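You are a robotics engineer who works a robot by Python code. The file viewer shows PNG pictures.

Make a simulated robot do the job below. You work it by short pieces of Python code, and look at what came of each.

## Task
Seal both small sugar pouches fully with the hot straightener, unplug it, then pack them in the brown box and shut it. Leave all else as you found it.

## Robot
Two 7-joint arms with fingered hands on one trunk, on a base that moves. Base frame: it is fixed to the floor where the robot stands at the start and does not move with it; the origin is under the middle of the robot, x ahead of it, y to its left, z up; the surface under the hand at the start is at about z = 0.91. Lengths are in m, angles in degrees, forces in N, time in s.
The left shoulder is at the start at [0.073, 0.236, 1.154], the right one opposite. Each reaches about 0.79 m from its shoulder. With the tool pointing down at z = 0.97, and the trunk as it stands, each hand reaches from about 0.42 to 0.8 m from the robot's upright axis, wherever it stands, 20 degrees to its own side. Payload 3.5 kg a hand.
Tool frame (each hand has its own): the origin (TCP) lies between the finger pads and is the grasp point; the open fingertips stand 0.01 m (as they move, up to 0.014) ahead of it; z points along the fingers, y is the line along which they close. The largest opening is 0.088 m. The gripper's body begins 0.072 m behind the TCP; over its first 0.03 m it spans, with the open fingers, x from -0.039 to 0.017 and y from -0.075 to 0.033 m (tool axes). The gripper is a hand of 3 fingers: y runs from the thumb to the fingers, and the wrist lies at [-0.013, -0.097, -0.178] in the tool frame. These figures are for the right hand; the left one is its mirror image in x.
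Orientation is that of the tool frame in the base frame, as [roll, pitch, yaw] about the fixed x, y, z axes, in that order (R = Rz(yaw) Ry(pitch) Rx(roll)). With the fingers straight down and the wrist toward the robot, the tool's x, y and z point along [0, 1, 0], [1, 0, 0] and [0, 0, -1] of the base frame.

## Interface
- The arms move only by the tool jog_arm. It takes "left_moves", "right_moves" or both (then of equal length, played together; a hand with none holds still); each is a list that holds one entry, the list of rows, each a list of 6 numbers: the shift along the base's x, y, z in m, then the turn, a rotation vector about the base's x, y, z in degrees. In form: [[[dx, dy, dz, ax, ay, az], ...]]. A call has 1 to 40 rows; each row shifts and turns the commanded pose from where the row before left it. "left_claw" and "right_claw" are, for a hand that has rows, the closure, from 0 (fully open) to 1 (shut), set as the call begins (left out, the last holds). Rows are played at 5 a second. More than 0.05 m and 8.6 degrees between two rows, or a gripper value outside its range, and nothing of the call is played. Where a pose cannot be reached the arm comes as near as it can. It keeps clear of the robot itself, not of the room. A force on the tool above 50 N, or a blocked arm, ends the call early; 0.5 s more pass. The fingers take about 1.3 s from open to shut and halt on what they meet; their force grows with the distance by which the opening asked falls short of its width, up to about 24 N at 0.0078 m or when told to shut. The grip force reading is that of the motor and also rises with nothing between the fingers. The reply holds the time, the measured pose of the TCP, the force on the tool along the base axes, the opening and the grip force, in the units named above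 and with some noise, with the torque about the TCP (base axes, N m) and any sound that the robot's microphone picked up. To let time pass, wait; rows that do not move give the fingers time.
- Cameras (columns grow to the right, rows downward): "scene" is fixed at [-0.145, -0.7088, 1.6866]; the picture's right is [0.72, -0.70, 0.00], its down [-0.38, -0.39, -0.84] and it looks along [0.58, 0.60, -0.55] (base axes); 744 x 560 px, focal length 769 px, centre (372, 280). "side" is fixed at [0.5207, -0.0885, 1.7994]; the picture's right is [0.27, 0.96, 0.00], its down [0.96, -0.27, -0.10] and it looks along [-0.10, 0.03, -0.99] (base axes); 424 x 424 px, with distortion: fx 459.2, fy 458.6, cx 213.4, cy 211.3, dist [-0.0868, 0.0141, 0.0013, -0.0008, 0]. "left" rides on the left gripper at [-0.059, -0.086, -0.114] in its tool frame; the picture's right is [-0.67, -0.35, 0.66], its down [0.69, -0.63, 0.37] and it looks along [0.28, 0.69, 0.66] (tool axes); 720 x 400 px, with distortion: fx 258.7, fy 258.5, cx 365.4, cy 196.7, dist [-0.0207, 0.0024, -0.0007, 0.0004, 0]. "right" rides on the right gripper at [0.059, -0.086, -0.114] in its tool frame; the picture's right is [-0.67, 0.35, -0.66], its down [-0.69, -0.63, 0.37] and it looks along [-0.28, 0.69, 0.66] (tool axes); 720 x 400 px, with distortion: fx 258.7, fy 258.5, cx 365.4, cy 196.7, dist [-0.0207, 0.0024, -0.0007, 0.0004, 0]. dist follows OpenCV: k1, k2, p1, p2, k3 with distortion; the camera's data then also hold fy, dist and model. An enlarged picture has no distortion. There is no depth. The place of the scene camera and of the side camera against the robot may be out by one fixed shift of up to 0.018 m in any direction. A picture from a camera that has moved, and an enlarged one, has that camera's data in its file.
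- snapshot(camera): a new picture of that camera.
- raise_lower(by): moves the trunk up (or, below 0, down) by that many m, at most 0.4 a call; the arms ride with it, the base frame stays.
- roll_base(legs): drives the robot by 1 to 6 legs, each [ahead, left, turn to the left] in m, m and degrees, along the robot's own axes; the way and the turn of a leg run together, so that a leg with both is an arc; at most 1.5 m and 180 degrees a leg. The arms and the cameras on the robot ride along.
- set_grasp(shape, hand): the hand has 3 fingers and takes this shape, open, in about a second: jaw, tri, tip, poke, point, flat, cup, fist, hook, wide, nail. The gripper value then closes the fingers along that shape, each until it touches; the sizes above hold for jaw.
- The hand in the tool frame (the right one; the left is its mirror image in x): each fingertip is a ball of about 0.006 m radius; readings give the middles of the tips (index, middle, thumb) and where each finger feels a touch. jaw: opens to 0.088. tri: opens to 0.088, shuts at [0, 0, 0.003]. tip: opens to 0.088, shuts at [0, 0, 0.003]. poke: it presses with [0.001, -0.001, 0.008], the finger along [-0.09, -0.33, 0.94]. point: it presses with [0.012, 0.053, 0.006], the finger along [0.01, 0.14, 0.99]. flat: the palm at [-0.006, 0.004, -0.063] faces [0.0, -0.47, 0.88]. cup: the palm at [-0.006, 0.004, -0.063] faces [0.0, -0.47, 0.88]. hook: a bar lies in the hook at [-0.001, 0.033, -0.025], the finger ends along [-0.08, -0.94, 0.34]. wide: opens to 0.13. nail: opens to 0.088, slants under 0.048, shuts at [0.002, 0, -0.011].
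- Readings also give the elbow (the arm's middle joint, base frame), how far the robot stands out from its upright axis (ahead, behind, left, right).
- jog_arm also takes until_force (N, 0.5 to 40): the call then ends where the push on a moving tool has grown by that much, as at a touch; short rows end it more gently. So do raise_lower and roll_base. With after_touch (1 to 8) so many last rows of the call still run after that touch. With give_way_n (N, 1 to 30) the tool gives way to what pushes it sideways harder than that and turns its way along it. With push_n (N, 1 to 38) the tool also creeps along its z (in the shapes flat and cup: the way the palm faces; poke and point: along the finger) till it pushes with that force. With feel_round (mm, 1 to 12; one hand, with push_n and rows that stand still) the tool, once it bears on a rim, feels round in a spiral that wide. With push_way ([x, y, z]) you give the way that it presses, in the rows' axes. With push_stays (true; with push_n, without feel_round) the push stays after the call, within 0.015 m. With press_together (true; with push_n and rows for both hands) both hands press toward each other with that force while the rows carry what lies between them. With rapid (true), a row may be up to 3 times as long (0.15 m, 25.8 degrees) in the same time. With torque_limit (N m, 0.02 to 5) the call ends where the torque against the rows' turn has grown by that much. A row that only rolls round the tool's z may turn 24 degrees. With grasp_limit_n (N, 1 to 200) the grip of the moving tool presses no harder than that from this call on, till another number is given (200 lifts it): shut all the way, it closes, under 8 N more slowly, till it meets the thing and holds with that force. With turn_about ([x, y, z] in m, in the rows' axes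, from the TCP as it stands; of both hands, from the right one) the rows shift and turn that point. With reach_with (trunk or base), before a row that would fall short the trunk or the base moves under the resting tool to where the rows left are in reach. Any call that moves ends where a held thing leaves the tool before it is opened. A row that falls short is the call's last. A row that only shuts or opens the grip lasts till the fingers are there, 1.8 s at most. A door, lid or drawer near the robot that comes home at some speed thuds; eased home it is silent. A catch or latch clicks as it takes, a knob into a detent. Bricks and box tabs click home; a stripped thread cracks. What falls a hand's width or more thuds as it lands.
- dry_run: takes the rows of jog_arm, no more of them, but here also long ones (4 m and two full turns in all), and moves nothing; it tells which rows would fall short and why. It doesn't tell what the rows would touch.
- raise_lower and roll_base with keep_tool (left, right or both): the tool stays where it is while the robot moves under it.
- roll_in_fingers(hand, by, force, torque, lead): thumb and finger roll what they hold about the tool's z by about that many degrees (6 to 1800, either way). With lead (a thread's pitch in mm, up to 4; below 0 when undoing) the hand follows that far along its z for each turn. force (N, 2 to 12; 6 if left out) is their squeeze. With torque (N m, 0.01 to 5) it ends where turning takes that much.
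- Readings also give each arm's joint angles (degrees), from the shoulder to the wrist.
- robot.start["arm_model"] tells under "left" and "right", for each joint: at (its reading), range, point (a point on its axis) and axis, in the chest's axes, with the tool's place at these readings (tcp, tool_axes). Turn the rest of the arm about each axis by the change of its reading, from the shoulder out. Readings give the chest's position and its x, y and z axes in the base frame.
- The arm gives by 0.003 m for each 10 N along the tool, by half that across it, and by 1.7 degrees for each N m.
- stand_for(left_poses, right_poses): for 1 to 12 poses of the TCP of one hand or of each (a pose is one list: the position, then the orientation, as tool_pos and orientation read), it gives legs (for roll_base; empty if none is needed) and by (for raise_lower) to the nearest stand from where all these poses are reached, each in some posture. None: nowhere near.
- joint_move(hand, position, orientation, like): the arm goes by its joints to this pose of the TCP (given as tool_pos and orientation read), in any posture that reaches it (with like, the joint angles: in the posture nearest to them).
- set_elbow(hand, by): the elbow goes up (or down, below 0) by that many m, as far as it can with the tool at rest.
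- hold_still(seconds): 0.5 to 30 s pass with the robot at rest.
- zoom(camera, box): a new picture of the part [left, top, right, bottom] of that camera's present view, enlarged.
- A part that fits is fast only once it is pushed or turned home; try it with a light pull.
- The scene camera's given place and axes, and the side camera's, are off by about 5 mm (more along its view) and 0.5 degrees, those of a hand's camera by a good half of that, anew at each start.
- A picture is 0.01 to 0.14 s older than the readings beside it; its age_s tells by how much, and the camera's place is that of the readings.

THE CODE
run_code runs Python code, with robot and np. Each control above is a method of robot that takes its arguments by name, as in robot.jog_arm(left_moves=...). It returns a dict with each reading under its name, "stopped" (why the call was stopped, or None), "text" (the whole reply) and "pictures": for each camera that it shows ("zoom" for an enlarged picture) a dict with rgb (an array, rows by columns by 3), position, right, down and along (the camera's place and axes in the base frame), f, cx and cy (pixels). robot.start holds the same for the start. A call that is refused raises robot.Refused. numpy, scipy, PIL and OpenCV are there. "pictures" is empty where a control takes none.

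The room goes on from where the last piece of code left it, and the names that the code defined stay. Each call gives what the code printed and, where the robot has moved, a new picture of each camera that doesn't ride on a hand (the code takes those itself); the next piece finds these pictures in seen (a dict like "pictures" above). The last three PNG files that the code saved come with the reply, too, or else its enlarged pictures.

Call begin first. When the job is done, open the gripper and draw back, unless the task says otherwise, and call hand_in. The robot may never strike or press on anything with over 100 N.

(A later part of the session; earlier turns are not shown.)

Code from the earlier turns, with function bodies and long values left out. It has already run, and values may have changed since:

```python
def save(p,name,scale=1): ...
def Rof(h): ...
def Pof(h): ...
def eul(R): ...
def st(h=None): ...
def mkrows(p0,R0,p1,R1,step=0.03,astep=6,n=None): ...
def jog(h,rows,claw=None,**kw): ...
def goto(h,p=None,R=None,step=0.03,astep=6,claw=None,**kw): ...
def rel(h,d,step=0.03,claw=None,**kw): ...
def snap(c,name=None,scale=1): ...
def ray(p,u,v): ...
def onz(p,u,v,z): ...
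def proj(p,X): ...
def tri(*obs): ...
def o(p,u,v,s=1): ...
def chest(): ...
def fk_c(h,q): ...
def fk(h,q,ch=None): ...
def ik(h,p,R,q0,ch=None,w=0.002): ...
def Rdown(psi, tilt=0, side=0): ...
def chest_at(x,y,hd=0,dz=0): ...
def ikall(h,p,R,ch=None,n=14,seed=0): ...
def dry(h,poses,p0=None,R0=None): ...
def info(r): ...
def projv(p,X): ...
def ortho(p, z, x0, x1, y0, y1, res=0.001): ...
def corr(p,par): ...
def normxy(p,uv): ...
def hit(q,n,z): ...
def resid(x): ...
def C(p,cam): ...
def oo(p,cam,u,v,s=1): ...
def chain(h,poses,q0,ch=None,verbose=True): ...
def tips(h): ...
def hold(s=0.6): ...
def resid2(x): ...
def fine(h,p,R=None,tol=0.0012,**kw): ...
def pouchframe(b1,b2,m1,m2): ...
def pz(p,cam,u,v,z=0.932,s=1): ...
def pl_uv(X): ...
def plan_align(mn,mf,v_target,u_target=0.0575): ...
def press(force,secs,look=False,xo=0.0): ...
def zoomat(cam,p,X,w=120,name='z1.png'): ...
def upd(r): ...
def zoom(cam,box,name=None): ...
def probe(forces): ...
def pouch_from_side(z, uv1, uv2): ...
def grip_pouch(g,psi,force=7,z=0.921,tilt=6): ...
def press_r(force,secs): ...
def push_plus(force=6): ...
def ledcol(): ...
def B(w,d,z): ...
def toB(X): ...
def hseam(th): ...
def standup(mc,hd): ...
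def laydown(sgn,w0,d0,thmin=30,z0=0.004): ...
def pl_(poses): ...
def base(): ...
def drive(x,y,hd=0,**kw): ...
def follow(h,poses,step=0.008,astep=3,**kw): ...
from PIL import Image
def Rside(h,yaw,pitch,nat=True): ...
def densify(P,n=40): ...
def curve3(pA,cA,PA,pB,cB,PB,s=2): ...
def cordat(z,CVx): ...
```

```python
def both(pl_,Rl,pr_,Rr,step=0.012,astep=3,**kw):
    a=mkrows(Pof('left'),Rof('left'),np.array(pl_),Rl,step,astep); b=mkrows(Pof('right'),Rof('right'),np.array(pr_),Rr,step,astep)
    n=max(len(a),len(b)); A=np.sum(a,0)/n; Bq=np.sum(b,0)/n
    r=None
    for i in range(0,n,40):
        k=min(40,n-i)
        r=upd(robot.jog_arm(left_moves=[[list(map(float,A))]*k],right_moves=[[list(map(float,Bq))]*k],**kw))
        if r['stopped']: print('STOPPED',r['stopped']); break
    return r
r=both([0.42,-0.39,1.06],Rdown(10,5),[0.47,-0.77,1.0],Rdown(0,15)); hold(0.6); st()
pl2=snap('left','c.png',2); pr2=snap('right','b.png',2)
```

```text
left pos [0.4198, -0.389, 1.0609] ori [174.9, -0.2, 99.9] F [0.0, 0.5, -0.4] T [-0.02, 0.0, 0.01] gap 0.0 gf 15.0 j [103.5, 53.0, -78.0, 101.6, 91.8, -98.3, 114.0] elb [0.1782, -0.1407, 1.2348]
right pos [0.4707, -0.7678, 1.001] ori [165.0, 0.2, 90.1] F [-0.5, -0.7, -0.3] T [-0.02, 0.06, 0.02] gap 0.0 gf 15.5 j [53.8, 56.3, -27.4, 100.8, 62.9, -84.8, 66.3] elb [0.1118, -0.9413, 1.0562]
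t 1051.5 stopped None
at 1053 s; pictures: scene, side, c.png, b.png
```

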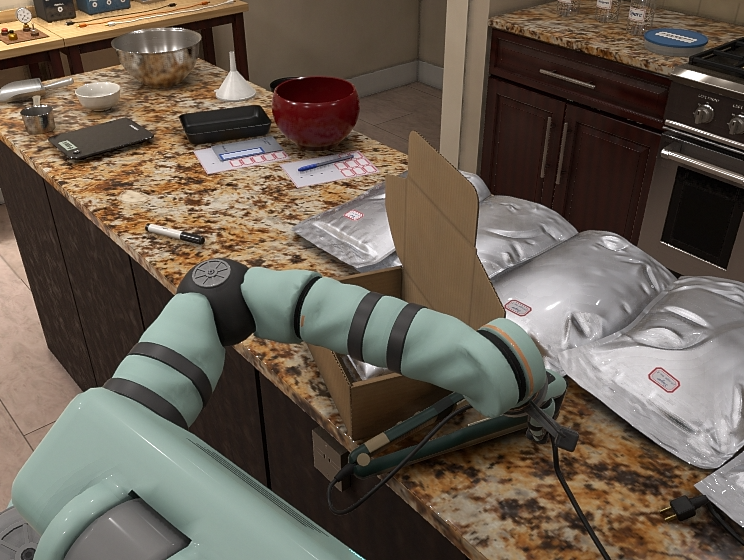

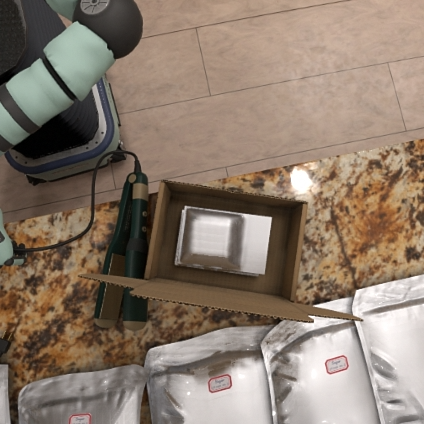

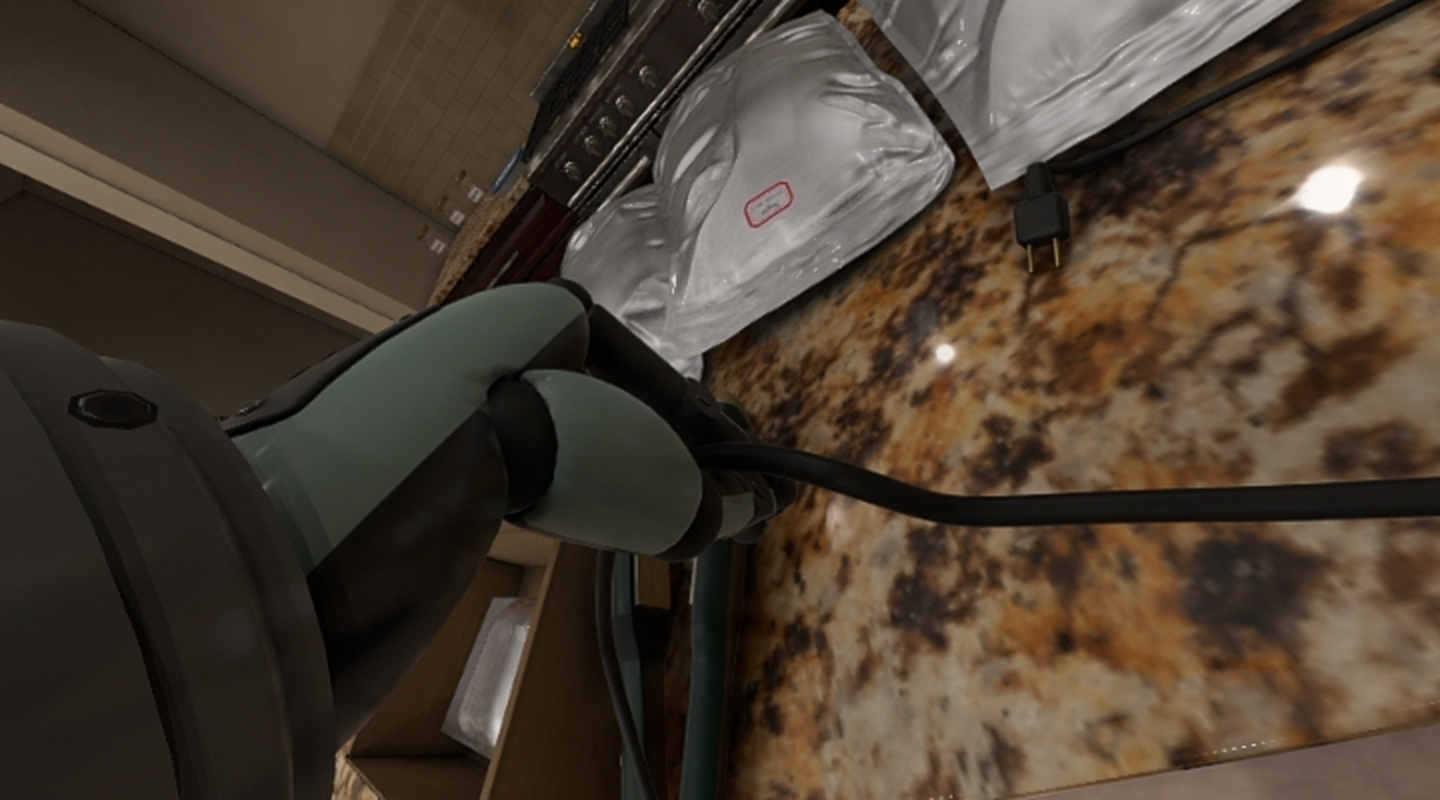

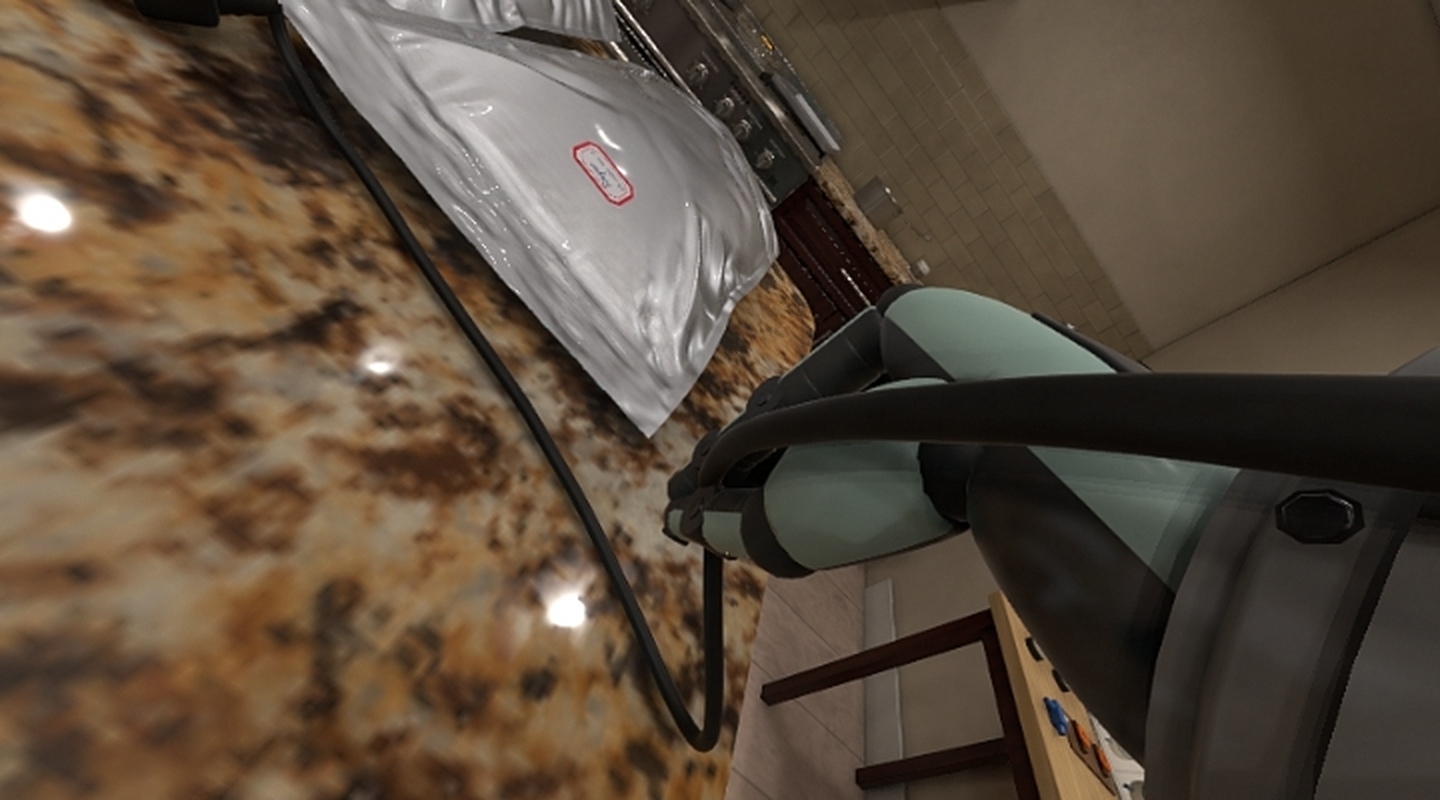

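```python
r=both([0.45,-0.40,0.945],Rdown(0,5),[0.45,-0.75,0.94],Rdown(15,10),step=0.008); hold(0.6); st()
pl2=snap('left','a.png',2)
r=jog('left',[[0]*6]*4,claw=0.45); hold(1.0)
r=rel('left',[-0.01,0,0.07],step=0.01); hold(0.6)
pl2=snap('left','c.png',2); pr2=snap('right','b.png',2)
```

```text
left pos [0.4507, -0.4011, 0.9454] ori [175.3, 0.1, 90.4] F [0.1, -0.4, -0.3] T [0.01, -0.02, -0.03] gap 0.0 gf 15.3 j [89.1, 47.3, -78.7, 94.6, 71.7, -80.2, 100.0] elb [0.1903, -0.1422, 1.156]
right pos [0.449, -0.7508, 0.9391] ori [169.9, -0.1, 105.0] F [0.0, -0.3, 0.5] T [-0.04, -0.03, 0.02] gap 0.0 gf 15.0 j [48.0, 56.5, -28.8, 99.3, 69.4, -72.7, 46.5] elb [0.0907, -0.9493, 1.0371]
t 1059.7 stopped None
at 1065 s; pictures: scene, side, a.png, c.png, b.png
```

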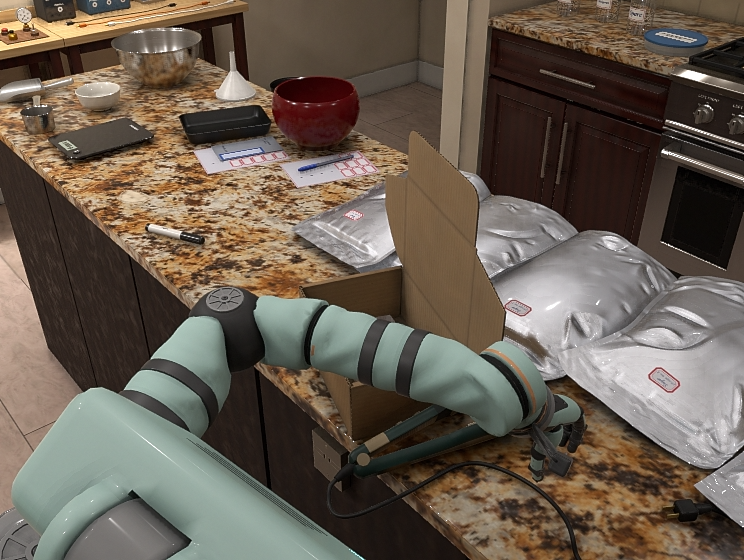

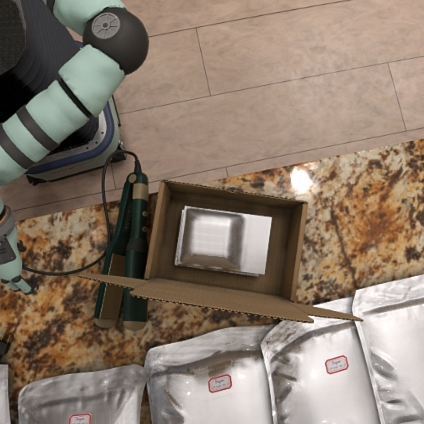

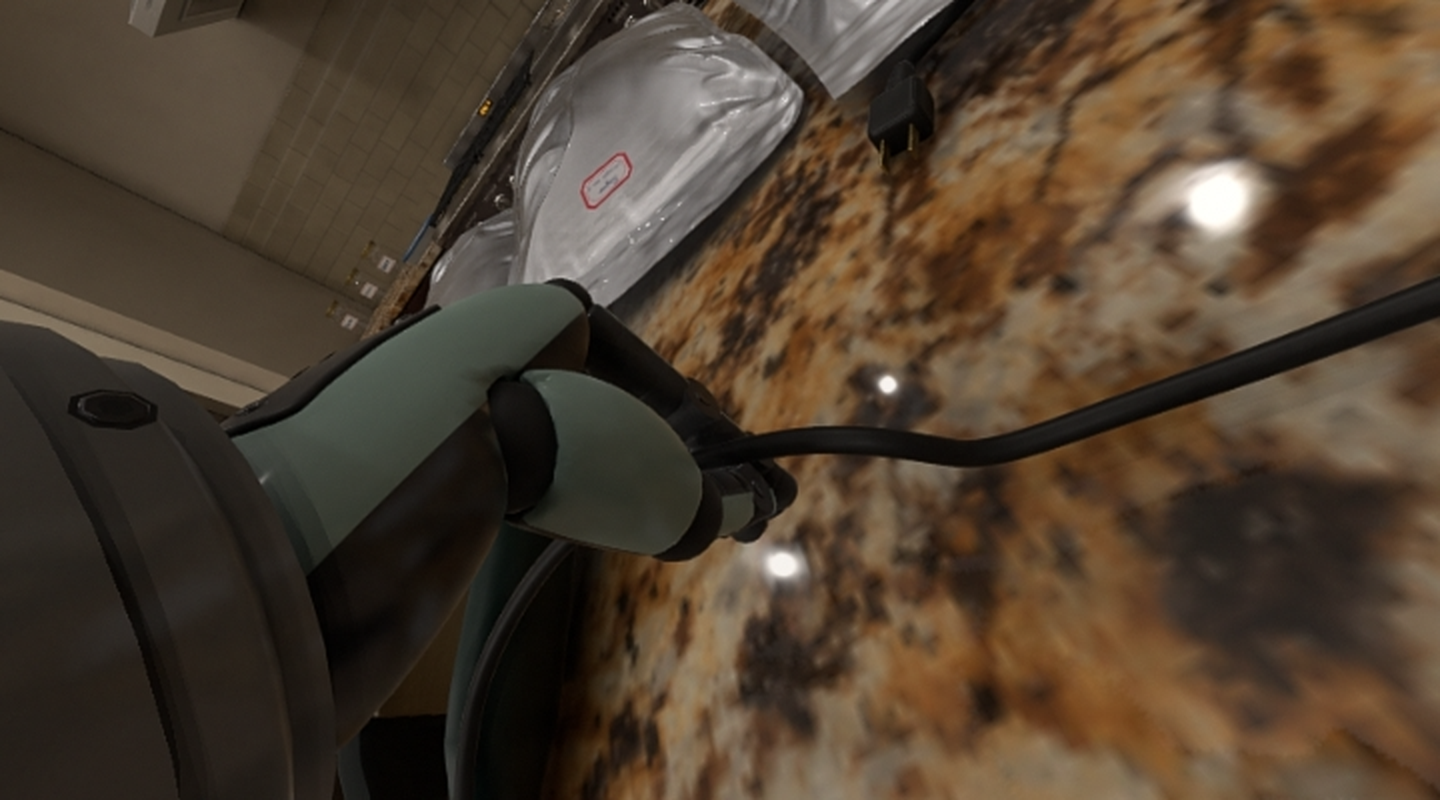

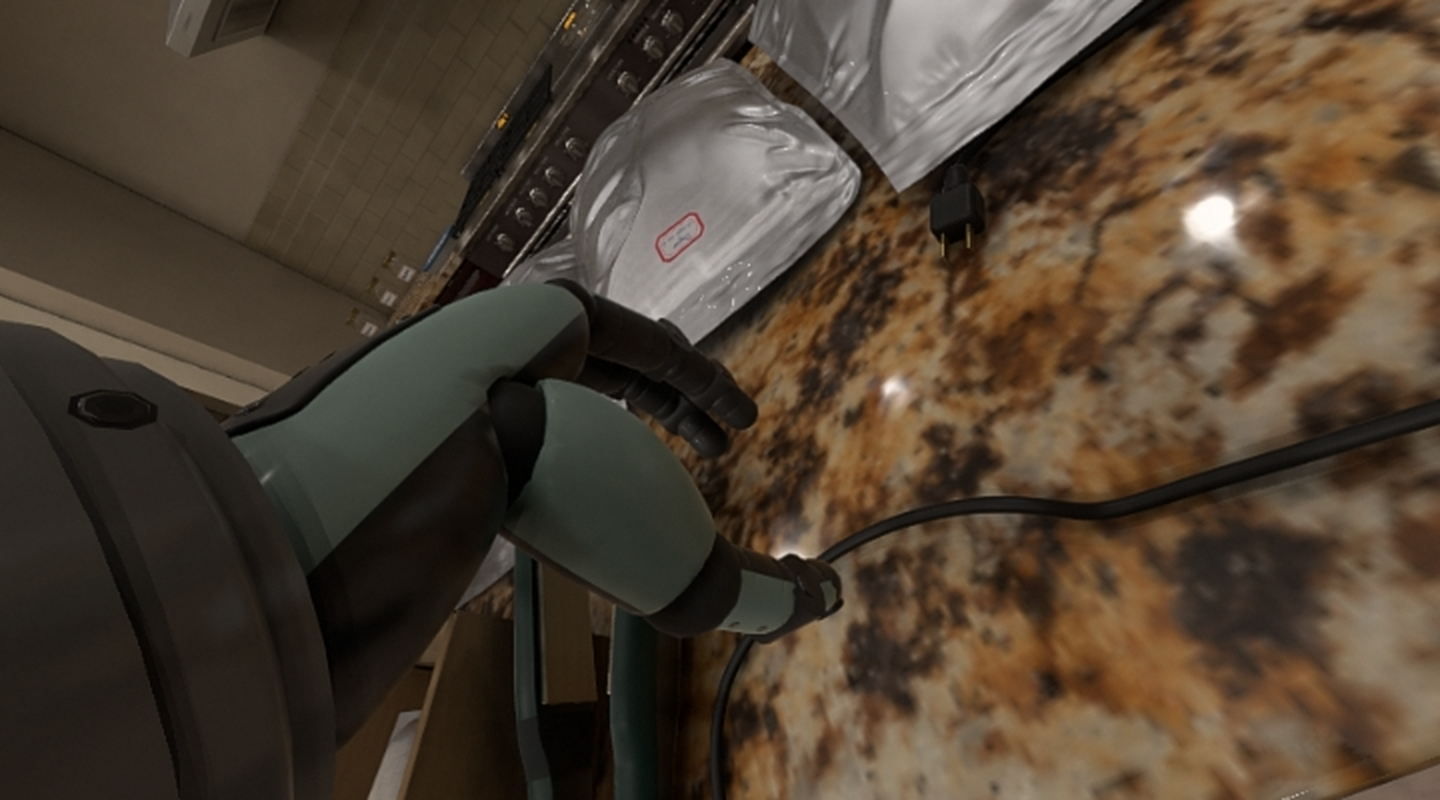

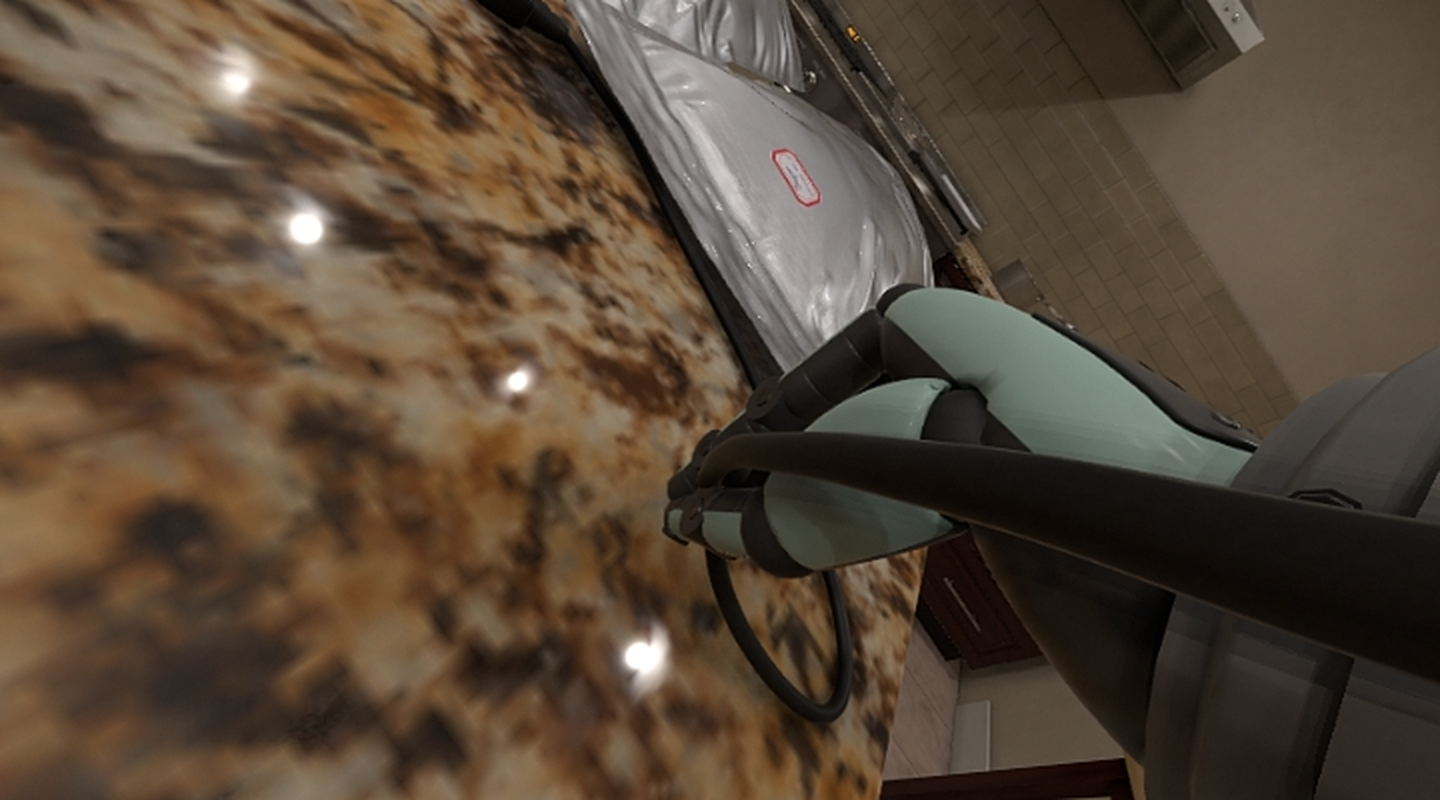

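```python
r=goto('left',np.array([0.33,-0.40,1.16]),Rdown(-30,0,10),step=0.025); hold(0.5); st('left')
pl2=snap('left','c.png',2)
```

```text
left pos [0.3295, -0.3999, 1.1595] ori [179.9, -10.0, 59.7] F [-0.3, 0.4, -0.8] T [0.01, 0.02, -0.03] gap 0.0466 gf 0.0 j [109.9, 63.5, -65.9, 111.8, 112.4, -95.1, 71.4] elb [0.1428, -0.0985, 1.2782]
t 1067.6 stopped None
at 1068 s; pictures: scene, side, c.png
```

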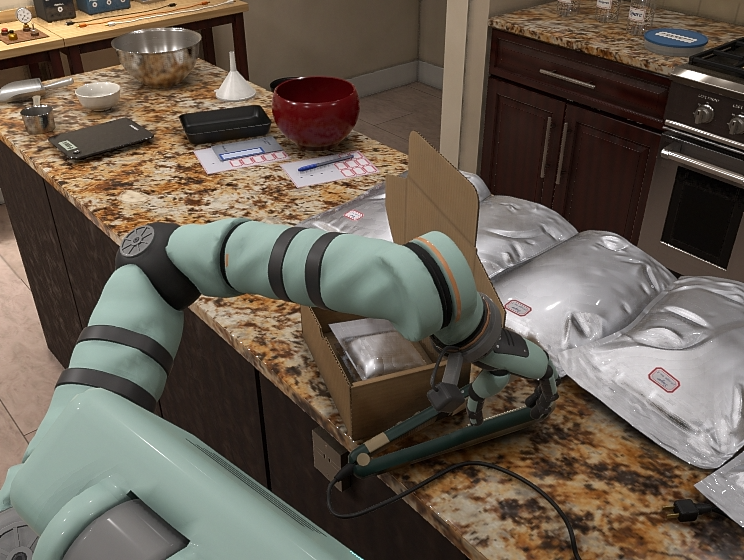

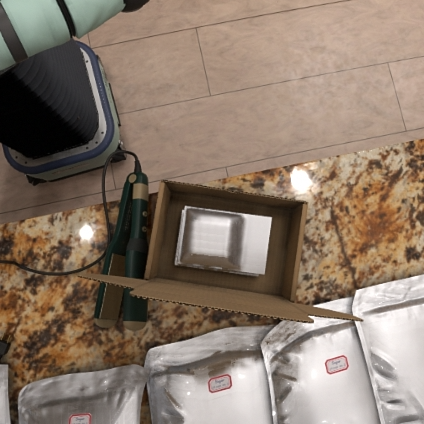

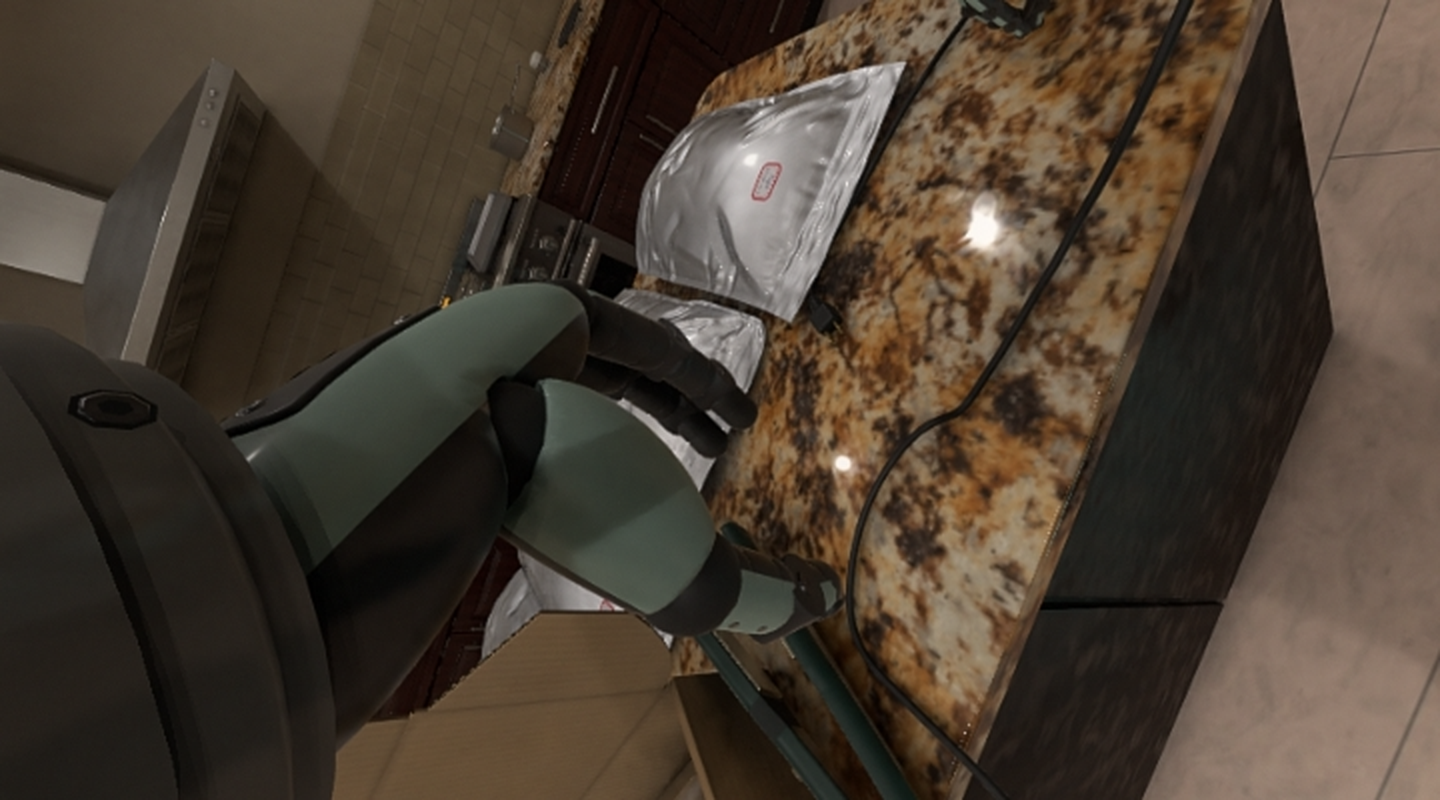

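```python
r=goto('left',np.array([0.33,-0.42,1.18]),Rdown(-75,0,15),step=0.025); hold(0.5); st('left')
pl3=snap('left','c.png',2)
```

```text
left pos [0.3321, -0.4214, 1.1812] ori [180.0, -14.7, 15.1] F [-0.8, -0.8, 0.2] T [0.01, 0.0, -0.02] gap 0.0466 gf 0.1 j [99.2, 60.2, -50.3, 102.8, 125.9, -89.0, 16.2] elb [0.1564, -0.1009, 1.2378]
t 1070.0 stopped None
at 1070 s; pictures: scene, side, c.png
```

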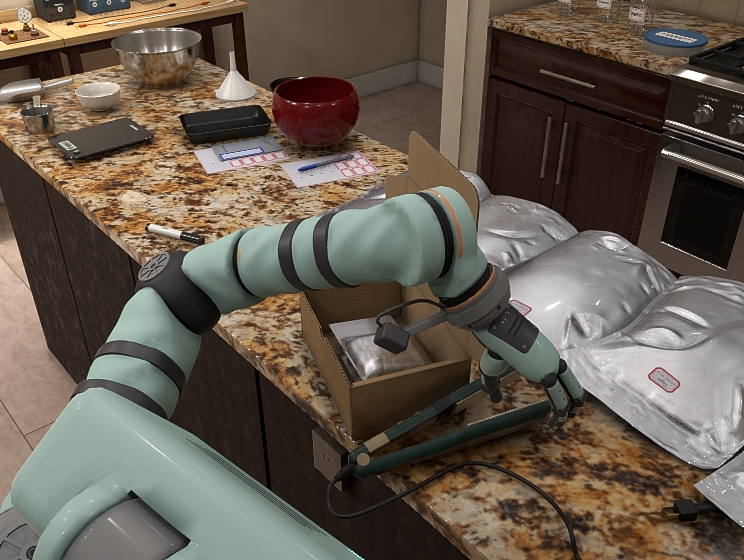

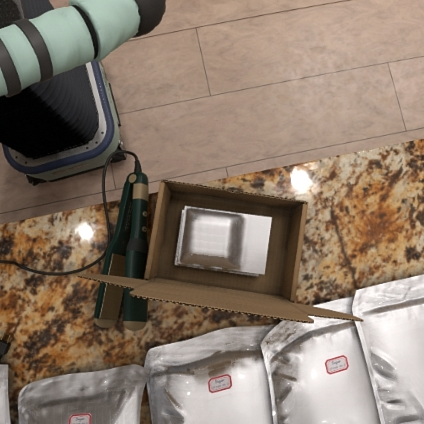

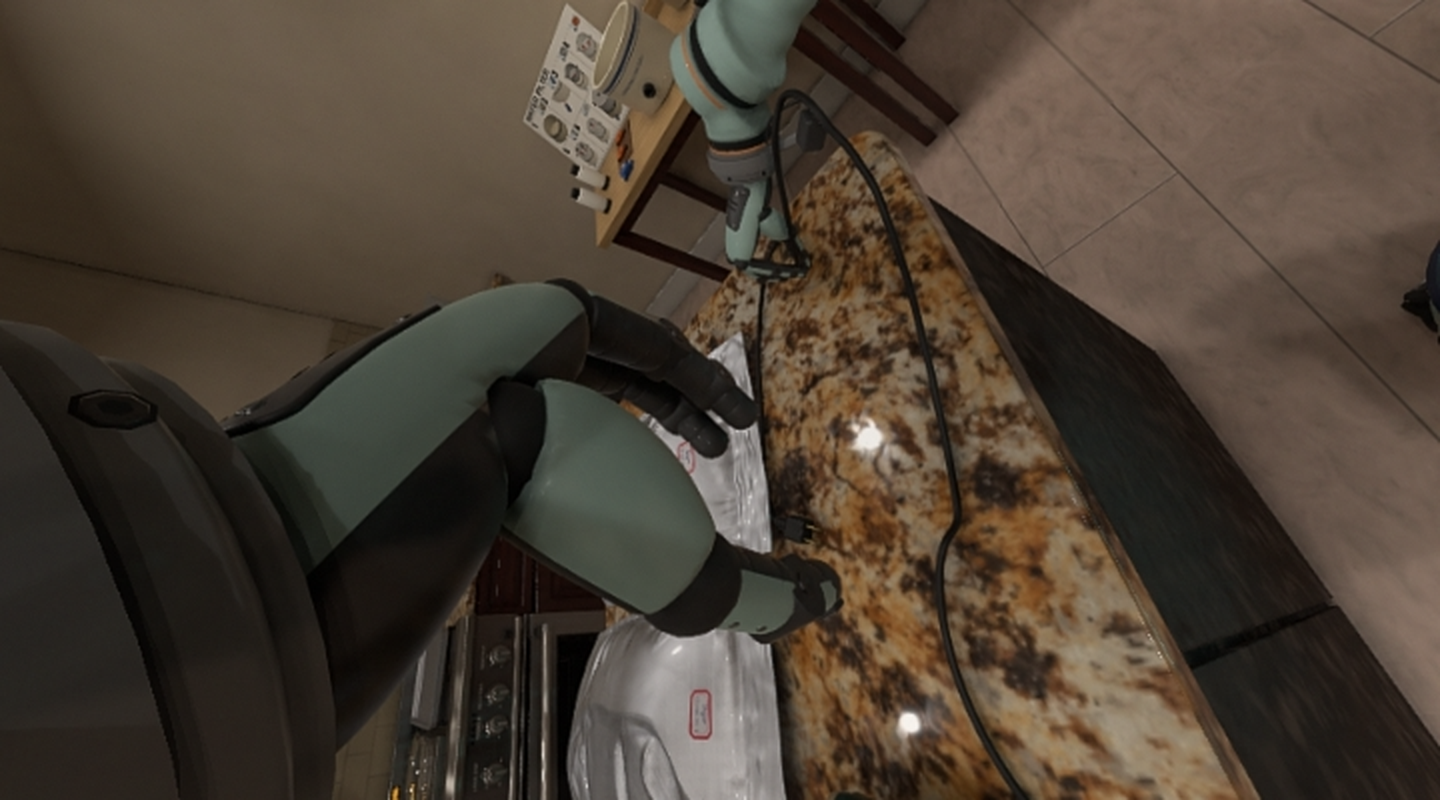

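```python
dry('right',[(np.array([0.42,-0.75,0.94]),Rdown(10,-35))])
r=goto('right',np.array([0.42,-0.75,0.94]),Rdown(10,-35),step=0.008,astep=4); hold(0.5); st('right')
pl3=snap('left','a.png',2)
```

```text
4 every row is in reach
right fingertips at the last pose, as now bent (base frame): [[0.415, -0.746, 0.94], [0.421, -0.76, 0.936], [0.412, -0.752, 0.942]]
right pos [0.4208, -0.751, 0.9403] ori [-145.3, 0.1, 100.0] F [1.2, -0.2, 0.0] T [0.01, -0.03, 0.0] gap 0.0 gf 15.0 j [75.7, 46.8, -48.0, 64.6, 113.8, -119.9, 59.7] elb [0.1783, -0.8724, 1.1062]
t 1073.4 stopped None
at 1073 s; pictures: scene, side, a.png
```

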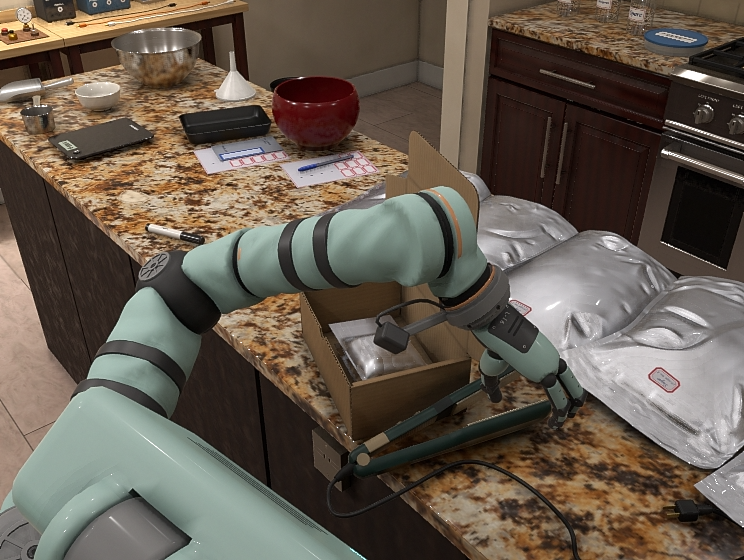

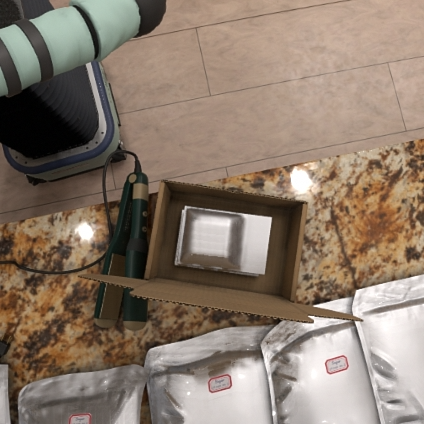

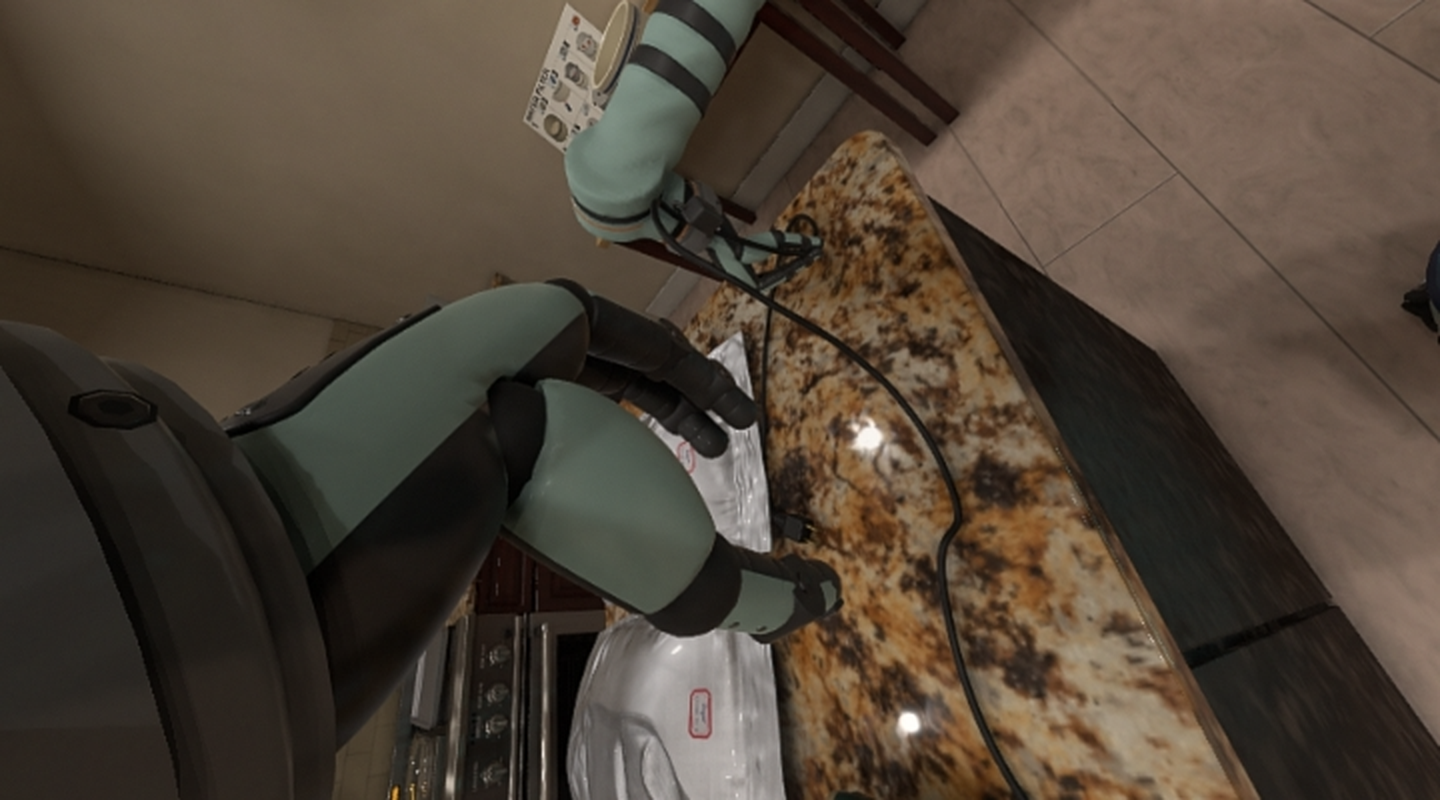

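```python
r=jog('right',[[0]*6]*4,claw=0.4); hold(1.5)
pl3=snap('left','a.png',2)
r=goto('right',np.array([0.44,-0.75,0.99]),Rdown(10,-25),step=0.01); hold(0.8); st('right')
pl3=snap('left','b.png',2); pr2=snap('right','c.png',2)
```

```text
right pos [0.4401, -0.75, 0.9915] ori [-154.9, -0.1, 100.1] F [-0.6, -0.7, 0.1] T [-0.01, -0.02, 0.04] gap 0.0511 gf 0.1 j [77.6, 50.4, -44.6, 70.1, 110.3, -115.9, 59.3] elb [0.178, -0.8874, 1.1255]
t 1081.3 stopped None
at 1081 s; pictures: scene, side, a.png, b.png, c.png
```

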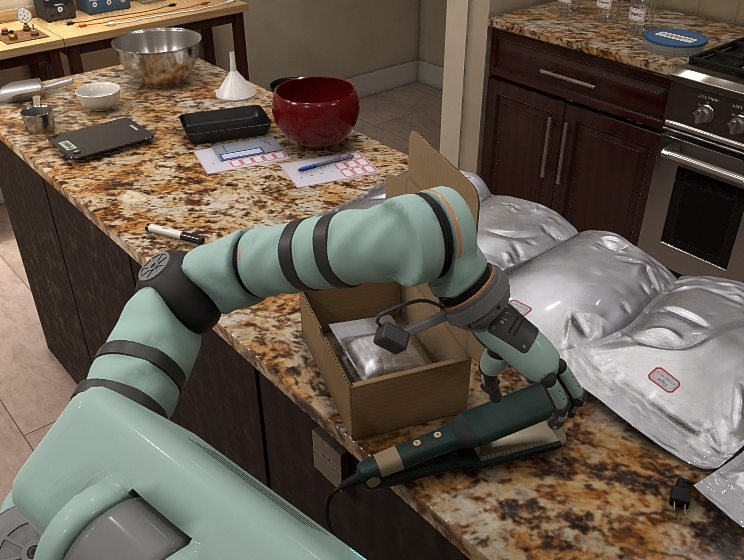

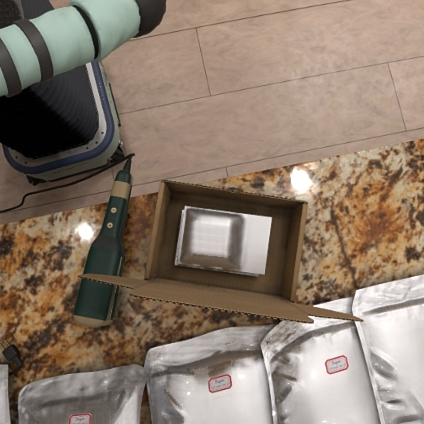

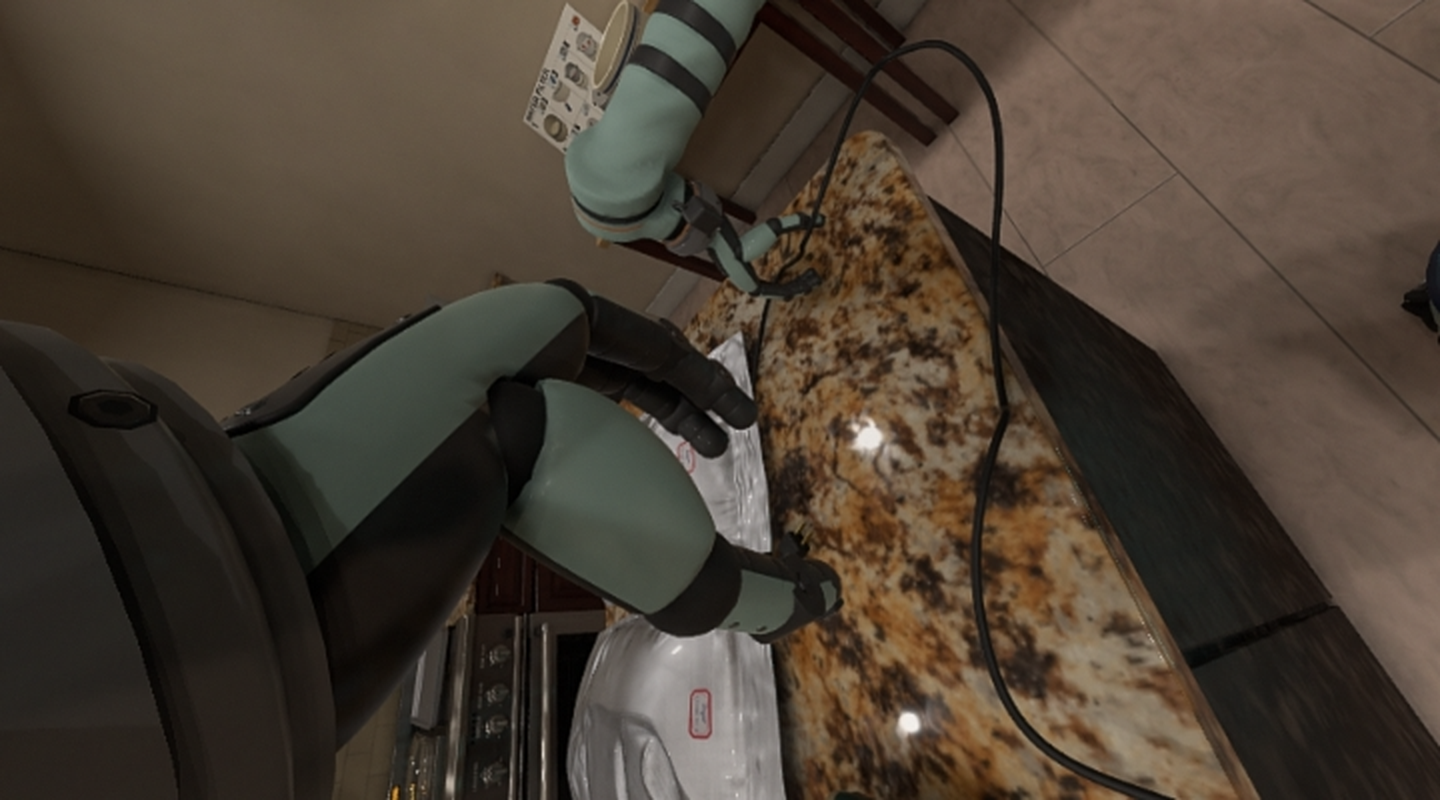

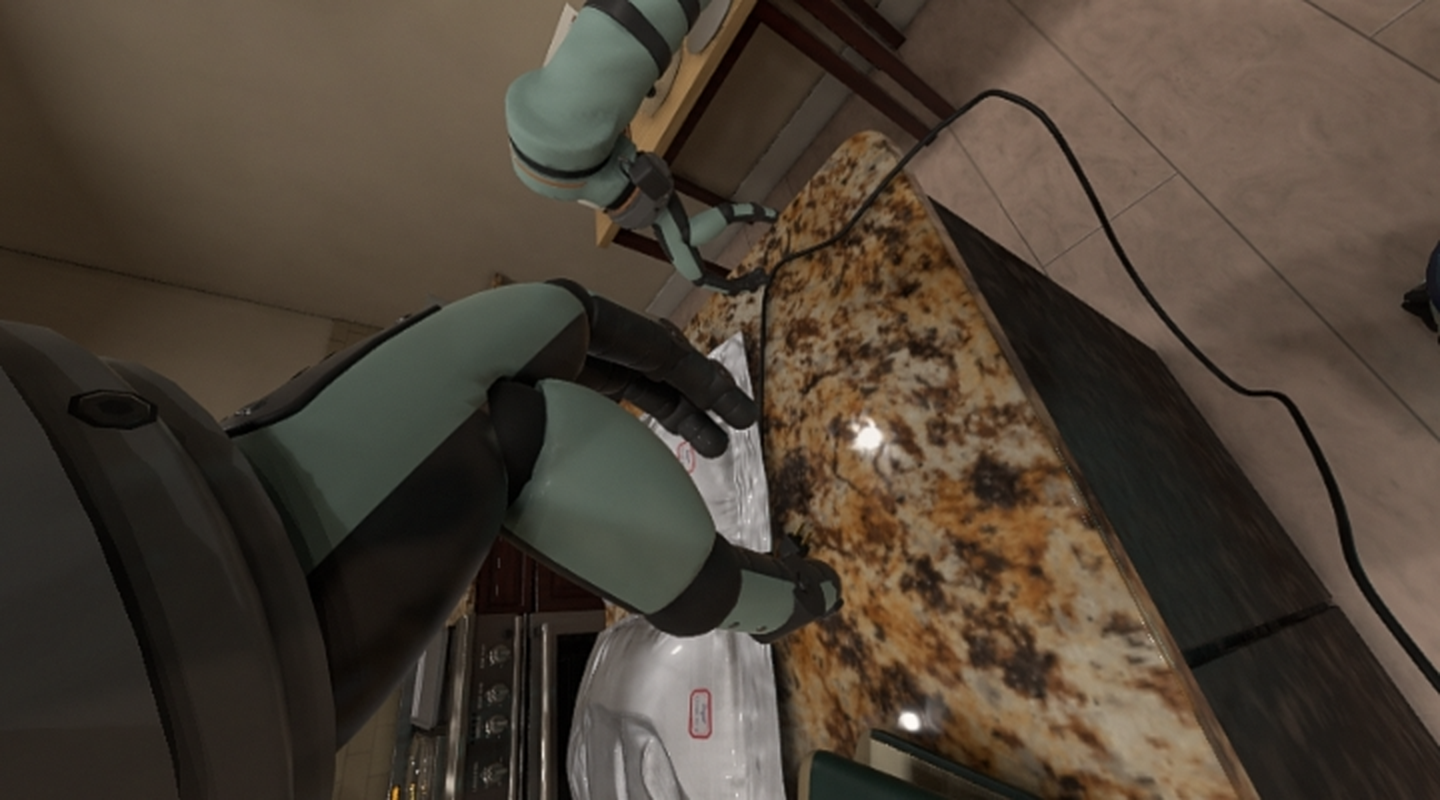

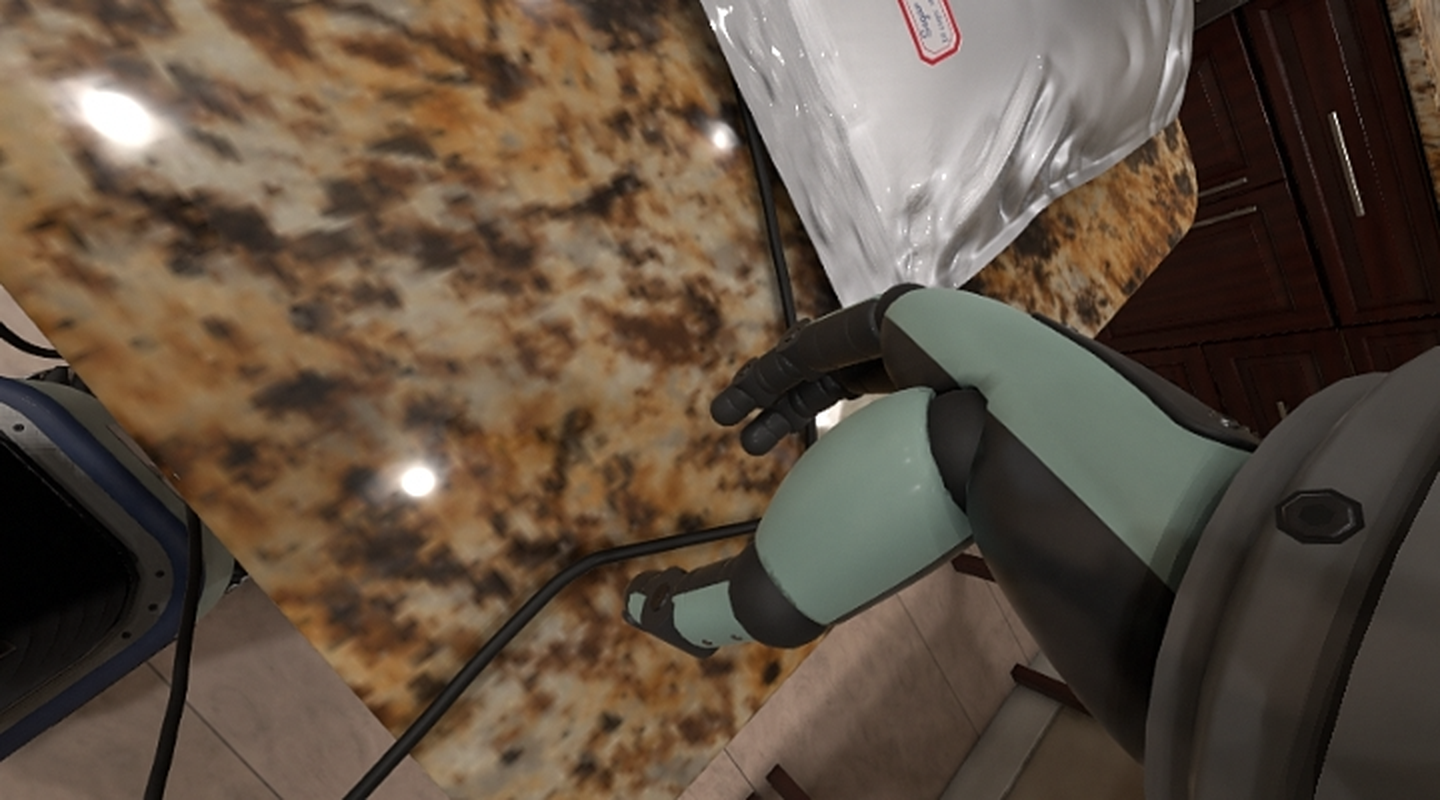

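```python
r=goto('right',np.array([0.40,-0.76,1.12]),Rdown(30,0),step=0.02)
za=zoom('scene',[624,450,744,540],'a.png'); pa=snap('left')
hold(15)
zb=zoom('scene',[624,450,744,540],'b.png'); pb=snap('left')
A=np.asarray(pa['rgb']).astype(float); Bb=np.asarray(pb['rgb']).astype(float)
D=np.abs(A-Bb).mean(2)
Image.fromarray(np.vstack([Bb,np.repeat(np.clip(D*5,0,255)[...,None],3,2)]).astype(np.uint8)).resize((1440,1600)).save('c.png')
```

```text
at 1098 s; pictures: scene, side, a.png, b.png, c.png
```

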